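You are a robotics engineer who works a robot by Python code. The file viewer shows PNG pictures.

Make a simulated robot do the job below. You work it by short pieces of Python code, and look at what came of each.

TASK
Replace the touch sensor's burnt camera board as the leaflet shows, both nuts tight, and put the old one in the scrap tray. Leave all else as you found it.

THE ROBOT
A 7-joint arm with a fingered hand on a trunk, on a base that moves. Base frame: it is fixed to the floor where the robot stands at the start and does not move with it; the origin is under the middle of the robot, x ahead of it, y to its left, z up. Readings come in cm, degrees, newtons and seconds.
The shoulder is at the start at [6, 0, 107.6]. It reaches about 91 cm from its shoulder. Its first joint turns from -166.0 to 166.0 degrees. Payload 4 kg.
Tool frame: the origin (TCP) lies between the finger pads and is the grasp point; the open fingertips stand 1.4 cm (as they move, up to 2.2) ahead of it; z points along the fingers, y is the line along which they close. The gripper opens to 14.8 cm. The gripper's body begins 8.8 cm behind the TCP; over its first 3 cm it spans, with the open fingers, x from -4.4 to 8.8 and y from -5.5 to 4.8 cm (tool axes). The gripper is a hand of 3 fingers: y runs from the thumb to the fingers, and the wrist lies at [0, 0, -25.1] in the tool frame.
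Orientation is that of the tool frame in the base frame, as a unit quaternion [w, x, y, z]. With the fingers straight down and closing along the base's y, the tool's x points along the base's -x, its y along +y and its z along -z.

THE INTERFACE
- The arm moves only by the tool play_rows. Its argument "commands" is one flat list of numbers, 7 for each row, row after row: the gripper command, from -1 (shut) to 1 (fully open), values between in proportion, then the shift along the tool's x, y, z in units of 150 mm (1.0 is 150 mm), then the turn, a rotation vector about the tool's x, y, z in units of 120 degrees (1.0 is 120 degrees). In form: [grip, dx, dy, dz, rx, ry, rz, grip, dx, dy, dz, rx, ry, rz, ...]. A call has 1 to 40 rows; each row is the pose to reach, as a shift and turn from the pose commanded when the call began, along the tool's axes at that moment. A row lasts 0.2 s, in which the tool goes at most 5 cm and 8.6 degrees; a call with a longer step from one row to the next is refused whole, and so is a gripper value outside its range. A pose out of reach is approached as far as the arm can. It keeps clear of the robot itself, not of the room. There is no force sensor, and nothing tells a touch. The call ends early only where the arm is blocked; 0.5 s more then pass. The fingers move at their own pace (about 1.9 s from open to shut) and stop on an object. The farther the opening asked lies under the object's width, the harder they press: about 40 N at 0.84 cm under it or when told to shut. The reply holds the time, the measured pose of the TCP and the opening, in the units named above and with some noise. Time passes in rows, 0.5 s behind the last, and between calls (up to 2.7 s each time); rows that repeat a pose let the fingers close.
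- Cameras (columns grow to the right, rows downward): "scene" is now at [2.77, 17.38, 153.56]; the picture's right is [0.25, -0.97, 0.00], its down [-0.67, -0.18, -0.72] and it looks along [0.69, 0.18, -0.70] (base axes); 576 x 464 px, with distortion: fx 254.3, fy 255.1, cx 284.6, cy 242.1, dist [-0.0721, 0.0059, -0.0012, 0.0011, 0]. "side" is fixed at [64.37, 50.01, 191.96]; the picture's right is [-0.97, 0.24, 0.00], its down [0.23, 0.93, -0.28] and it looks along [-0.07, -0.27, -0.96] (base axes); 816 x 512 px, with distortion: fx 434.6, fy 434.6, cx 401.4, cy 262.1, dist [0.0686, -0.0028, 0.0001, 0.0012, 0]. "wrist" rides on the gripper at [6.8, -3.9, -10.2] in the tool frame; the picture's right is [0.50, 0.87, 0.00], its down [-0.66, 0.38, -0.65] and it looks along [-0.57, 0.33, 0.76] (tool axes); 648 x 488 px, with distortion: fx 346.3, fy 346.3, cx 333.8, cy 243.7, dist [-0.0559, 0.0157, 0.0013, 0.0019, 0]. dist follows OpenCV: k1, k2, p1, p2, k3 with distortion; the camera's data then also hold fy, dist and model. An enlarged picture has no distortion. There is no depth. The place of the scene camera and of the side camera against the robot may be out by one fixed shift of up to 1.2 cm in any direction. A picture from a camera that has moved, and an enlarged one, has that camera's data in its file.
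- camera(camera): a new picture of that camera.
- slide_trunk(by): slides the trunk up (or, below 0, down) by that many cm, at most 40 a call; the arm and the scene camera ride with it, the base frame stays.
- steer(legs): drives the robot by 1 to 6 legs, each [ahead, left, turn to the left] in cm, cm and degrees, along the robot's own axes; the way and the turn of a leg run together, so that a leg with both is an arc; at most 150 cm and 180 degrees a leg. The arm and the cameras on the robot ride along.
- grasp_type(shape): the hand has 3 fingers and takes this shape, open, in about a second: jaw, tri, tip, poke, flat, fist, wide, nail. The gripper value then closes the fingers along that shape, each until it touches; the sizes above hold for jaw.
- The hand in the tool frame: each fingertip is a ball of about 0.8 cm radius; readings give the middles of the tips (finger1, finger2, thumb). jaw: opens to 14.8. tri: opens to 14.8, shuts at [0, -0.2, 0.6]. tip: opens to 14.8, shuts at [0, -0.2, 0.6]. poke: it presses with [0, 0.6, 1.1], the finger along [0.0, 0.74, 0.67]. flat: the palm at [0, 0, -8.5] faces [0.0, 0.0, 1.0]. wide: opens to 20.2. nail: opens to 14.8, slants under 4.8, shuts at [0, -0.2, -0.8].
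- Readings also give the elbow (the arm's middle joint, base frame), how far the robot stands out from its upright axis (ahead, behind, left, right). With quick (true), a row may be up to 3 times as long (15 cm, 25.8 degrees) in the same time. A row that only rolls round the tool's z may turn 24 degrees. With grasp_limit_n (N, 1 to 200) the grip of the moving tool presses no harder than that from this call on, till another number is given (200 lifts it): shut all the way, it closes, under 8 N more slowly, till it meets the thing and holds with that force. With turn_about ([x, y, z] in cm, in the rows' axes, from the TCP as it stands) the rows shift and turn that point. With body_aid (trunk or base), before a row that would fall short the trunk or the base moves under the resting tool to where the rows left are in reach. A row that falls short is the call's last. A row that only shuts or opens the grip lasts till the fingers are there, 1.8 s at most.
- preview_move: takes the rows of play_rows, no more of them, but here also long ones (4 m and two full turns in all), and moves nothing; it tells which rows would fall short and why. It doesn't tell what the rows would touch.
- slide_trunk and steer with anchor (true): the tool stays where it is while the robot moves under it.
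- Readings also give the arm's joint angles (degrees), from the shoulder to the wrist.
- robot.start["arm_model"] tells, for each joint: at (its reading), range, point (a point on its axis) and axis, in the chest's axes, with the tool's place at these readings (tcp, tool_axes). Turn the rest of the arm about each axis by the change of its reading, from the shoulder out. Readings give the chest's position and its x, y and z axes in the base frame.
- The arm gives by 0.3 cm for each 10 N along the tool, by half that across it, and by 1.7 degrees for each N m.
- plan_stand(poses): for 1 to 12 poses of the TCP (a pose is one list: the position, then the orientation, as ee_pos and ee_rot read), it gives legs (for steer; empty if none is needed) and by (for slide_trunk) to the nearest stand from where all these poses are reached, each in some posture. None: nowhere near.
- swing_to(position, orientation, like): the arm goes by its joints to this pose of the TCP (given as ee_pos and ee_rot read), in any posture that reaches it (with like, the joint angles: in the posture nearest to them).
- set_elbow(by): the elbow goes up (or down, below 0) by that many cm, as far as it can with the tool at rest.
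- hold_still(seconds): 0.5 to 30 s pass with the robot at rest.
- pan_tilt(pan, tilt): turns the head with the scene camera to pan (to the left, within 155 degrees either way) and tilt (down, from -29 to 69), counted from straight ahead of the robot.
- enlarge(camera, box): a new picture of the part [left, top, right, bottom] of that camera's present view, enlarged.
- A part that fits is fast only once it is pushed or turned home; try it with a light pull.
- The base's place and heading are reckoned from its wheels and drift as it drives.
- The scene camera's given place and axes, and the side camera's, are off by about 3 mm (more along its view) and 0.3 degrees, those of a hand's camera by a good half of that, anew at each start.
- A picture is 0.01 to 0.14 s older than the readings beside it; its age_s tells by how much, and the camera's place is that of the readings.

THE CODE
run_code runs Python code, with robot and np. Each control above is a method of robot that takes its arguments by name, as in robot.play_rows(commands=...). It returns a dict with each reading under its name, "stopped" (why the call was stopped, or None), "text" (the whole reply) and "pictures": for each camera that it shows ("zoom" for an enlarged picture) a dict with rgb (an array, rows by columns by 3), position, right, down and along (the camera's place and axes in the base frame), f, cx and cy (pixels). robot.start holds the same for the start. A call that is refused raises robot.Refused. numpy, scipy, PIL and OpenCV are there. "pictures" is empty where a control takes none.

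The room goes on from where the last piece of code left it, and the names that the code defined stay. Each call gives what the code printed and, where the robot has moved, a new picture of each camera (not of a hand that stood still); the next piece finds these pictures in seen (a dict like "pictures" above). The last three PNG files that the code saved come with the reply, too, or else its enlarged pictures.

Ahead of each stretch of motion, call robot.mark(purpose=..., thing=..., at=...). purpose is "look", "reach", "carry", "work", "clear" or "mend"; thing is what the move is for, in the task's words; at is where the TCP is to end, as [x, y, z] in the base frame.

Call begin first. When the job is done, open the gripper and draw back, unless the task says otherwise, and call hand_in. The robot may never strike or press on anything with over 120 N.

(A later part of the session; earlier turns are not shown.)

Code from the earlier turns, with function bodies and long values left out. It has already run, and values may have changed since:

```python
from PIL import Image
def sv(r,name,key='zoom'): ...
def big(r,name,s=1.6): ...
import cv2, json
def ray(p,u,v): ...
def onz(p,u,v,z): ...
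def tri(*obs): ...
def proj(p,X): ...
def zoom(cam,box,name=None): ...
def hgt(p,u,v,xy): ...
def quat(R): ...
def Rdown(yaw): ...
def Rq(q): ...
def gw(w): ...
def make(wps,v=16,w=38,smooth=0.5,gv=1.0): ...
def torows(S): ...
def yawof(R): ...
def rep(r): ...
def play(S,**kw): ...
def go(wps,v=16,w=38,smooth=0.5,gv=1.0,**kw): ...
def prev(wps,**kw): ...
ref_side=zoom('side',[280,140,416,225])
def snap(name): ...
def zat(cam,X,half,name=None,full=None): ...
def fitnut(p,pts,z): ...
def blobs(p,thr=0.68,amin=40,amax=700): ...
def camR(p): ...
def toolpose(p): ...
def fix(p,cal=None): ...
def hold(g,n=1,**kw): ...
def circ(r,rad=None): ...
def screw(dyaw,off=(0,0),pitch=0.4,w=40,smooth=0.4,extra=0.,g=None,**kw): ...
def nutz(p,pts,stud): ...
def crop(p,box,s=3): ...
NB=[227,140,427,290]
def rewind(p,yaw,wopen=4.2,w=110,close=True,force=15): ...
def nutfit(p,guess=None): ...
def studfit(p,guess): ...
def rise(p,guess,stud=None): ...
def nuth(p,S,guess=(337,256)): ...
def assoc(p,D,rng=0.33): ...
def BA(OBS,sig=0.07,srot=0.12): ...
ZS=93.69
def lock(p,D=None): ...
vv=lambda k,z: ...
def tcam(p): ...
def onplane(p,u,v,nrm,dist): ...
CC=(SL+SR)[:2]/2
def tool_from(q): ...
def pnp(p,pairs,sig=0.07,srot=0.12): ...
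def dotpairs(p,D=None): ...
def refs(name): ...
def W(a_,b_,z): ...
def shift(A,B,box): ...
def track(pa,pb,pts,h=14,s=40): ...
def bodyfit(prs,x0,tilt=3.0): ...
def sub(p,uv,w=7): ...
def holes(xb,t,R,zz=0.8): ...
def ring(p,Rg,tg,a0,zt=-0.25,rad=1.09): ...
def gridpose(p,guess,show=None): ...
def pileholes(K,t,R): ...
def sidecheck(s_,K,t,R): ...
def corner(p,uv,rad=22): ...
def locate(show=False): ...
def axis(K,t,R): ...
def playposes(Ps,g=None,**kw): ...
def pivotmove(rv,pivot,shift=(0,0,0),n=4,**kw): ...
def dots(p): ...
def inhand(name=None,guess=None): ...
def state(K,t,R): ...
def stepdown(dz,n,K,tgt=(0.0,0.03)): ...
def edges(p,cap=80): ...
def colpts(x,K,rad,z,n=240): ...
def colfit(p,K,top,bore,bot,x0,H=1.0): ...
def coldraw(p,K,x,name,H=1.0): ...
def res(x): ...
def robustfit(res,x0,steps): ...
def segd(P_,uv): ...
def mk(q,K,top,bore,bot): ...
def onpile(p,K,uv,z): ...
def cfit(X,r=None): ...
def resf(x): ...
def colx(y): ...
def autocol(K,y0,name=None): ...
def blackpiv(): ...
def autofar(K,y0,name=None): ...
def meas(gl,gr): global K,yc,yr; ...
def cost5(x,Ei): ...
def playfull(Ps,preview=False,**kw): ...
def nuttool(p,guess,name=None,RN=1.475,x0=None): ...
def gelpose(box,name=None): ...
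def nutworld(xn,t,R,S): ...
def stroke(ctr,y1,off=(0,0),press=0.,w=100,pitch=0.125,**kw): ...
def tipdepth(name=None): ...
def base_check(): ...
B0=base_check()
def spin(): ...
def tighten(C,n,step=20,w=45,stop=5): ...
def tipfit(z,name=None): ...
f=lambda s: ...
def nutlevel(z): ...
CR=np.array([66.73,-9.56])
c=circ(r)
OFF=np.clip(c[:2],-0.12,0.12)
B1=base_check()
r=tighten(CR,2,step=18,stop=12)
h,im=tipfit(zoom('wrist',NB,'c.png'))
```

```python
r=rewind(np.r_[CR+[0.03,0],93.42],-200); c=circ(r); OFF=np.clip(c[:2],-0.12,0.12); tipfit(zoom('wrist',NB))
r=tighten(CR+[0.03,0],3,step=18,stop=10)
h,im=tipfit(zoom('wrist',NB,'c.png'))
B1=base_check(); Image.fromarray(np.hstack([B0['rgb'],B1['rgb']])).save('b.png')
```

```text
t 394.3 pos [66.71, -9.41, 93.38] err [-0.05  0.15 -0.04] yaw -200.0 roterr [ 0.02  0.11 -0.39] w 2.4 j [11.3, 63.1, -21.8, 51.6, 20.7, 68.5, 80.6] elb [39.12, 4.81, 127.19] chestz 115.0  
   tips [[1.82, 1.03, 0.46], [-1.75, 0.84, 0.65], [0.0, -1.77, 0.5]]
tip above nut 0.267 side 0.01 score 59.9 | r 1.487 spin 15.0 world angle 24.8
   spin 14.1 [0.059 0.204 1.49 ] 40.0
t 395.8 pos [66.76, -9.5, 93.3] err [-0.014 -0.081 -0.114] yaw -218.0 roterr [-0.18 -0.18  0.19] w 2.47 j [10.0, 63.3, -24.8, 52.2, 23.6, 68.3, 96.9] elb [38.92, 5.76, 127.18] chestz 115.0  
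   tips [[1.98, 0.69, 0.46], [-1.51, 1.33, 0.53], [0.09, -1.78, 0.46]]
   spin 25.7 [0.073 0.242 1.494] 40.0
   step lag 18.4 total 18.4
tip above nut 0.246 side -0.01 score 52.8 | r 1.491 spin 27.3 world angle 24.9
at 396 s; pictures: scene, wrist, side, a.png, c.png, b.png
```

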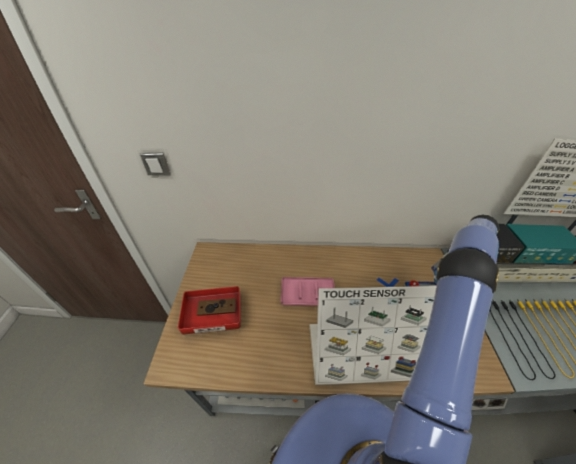

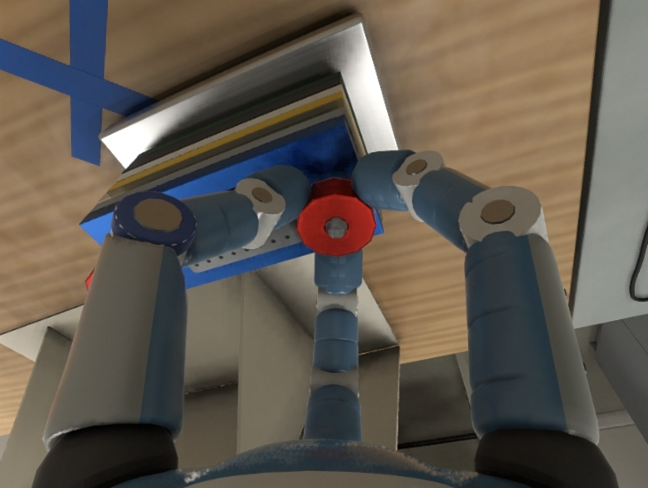

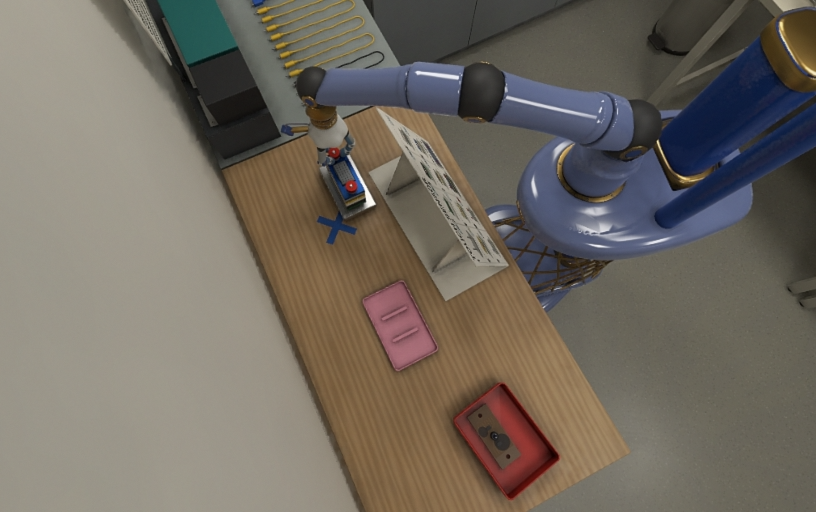

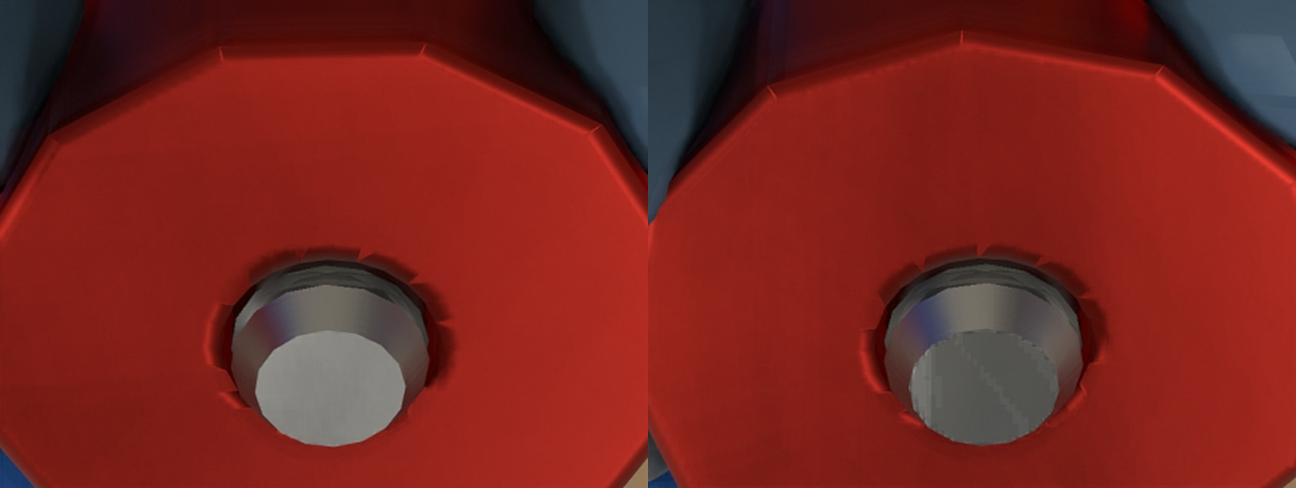

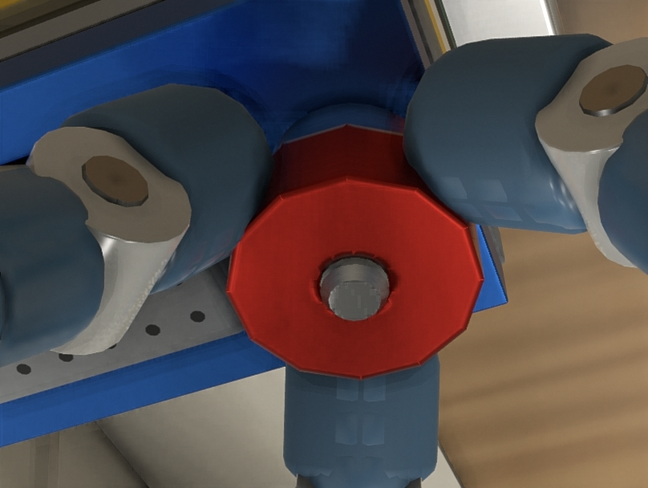

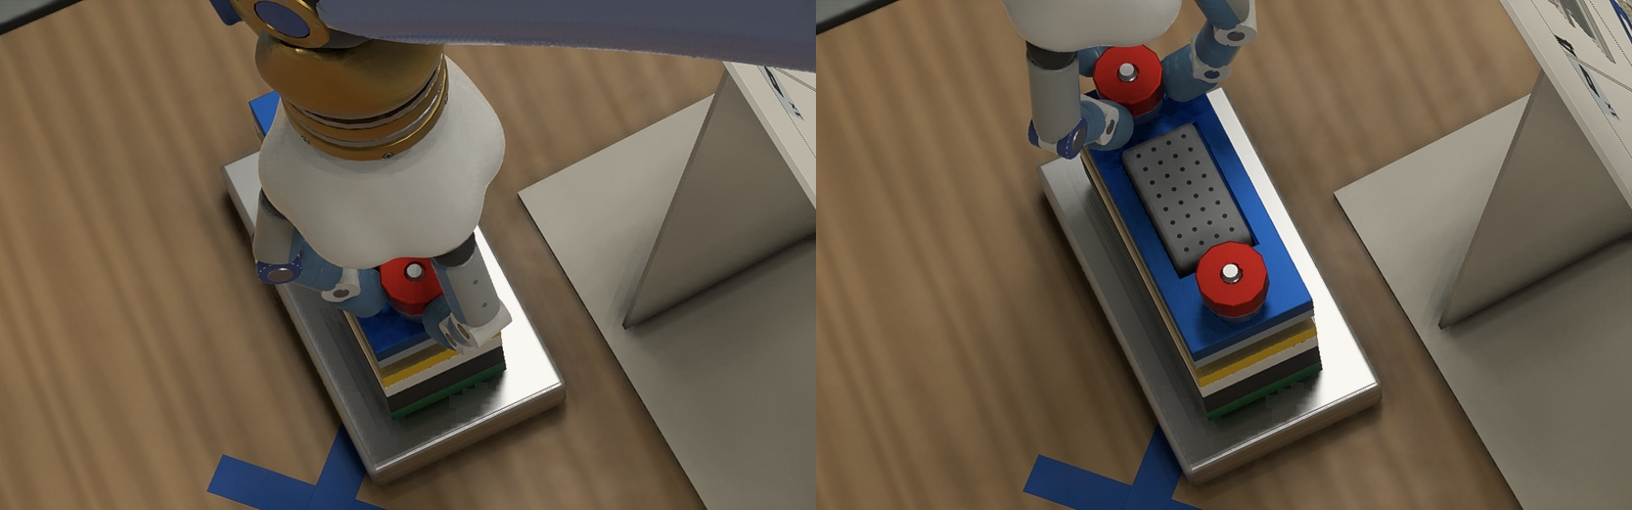

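```python
robot.mark(purpose='clear',thing='right nut',at=[67.5,-12,107])
hold(gw(5.0))
r=go([dict(dz=3.0,g=gw(6.5),v=9),dict(p=[67.5,-12,107],g=1.0)],v=14,grasp_limit_n=200)
zs3=zoom('side',[280,140,416,225]); Image.fromarray(np.vstack([ref_side['rgb'] if isinstance(ref_side,dict) else ref_side,zs3['rgb']])).save('a.png')
w_=robot.camera(camera='wrist')['pictures']['wrist']; uv=proj(w_,[*CC,88])[0]; print(uv)
zoom('wrist',[max(0,uv[0]-150),max(0,uv[1]-110),uv[0]+150,uv[1]+115],'b.png')
zoom('side',[330,250,600,510],'c.png');
```

```text
t 398.0 pos [66.74, -9.4, 93.41] err [-0.034  0.019 -0.004] yaw -218.0 roterr [-0.18 -0.18 -0.17] w 5.03 j [9.9, 63.2, -24.8, 52.4, 23.7, 68.2, 97.1] elb [38.94, 5.57, 127.37] chestz 115.0  
   tips [[2.96, 1.59, 0.55], [-2.9, 1.6, 0.61], [-0.02, -3.34, 0.6]]
t 400.4 pos [67.51, -12.0, 107.03] err [0.01 0.   0.03] yaw -218.0 roterr [-0.29 -0.14 -0.17] w 12.12 j [18.8, 67.7, -26.3, 15.8, 24.3, 97.7, 102.1] elb [38.64, 0.46, 124.51] chestz 114.54  
   tips [[6.41, 3.7, 0.59], [-6.36, 3.57, 0.56], [0.03, -7.44, 0.56]]
[250.522 115.937]
at 401 s; pictures: scene, wrist, side, a.png, b.png, c.png
```

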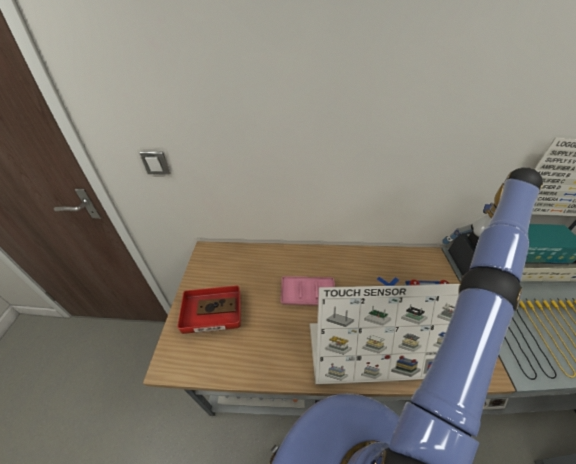

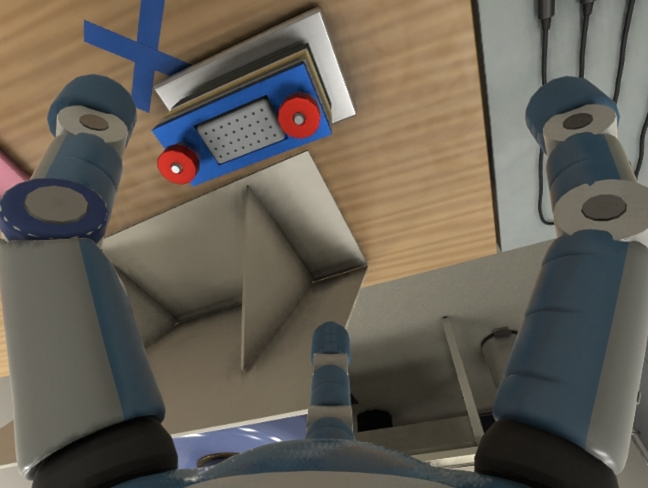

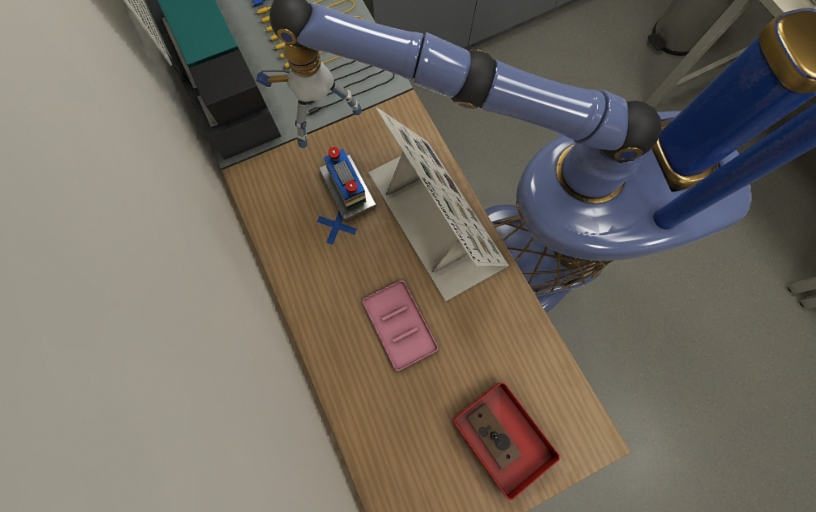

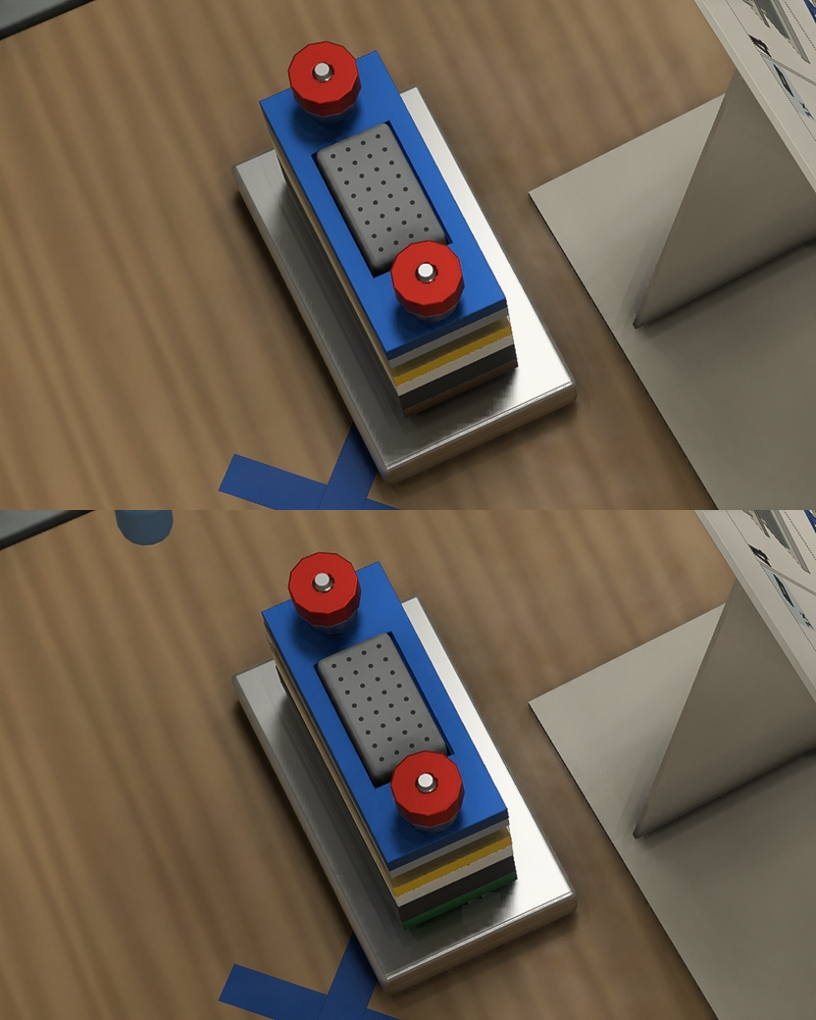

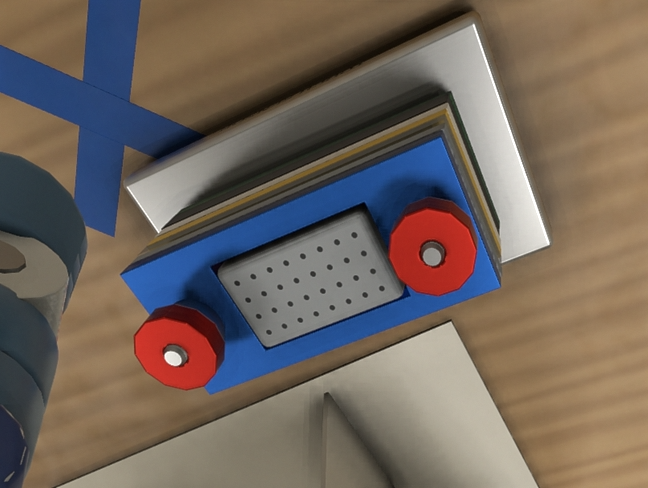

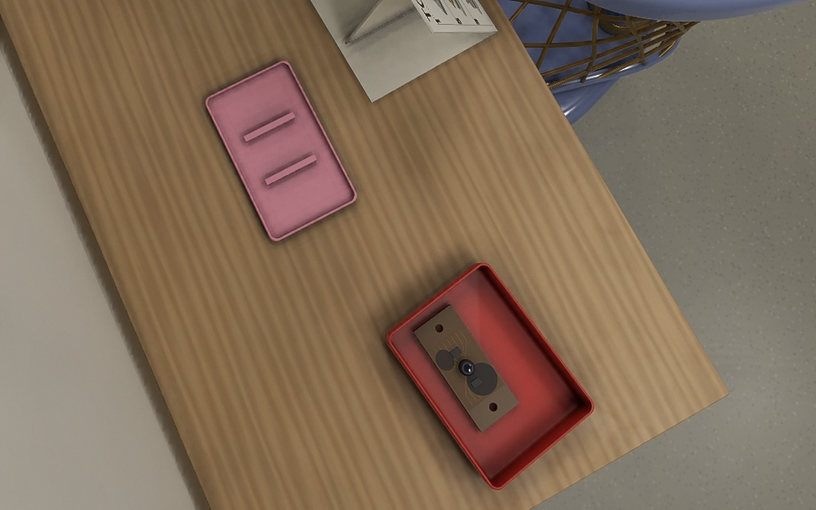

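```python
s0=robot.start['pictures']['side']['rgb']; s1=robot.camera(camera='side')['pictures']['side']['rgb']
d=np.abs(cv2.GaussianBlur(s0,(0,0),1).astype(int)-cv2.GaussianBlur(s1,(0,0),1).astype(int)).max(2)
Image.fromarray(np.hstack([s0[:,100:700],s1[:,100:700],np.repeat(np.clip(d*3,0,255).astype(np.uint8)[:,100:700,None],3,2)])).save('a.png')
```

```text
at 401 s; pictures: a.png
```

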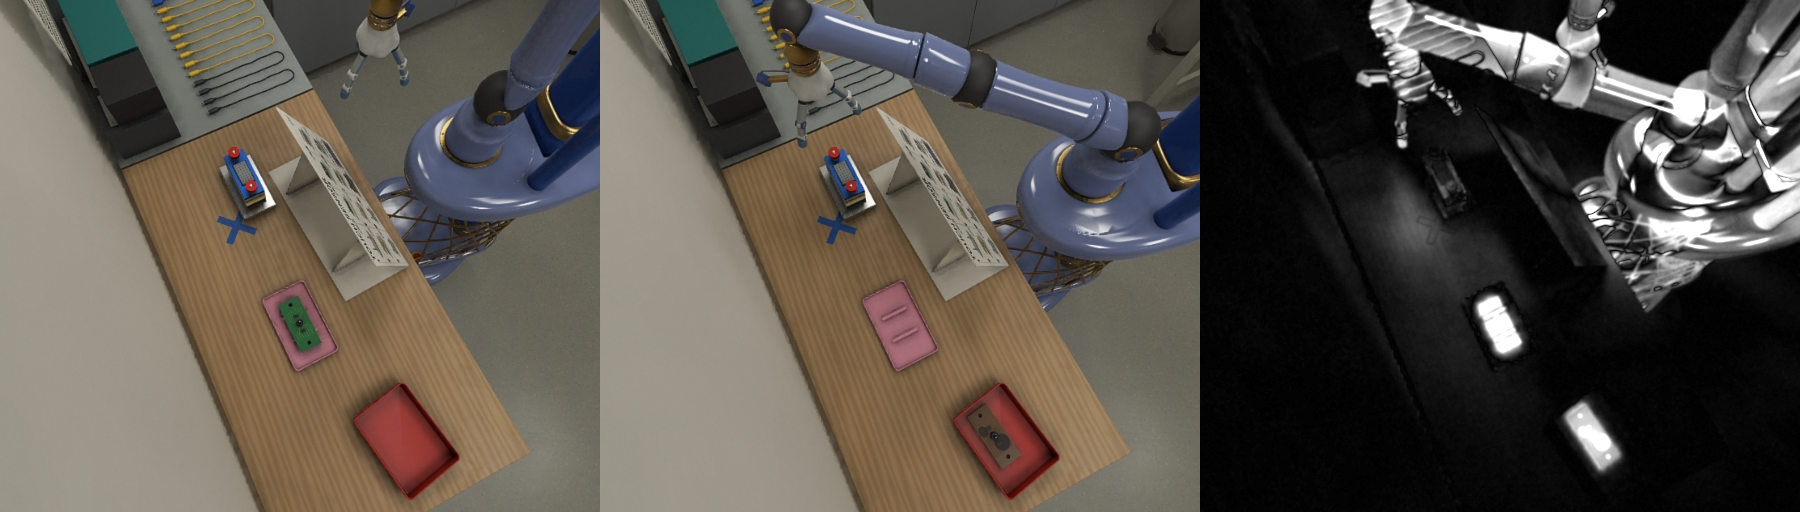

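Request:
hand_in()

```text
Handed in.
```

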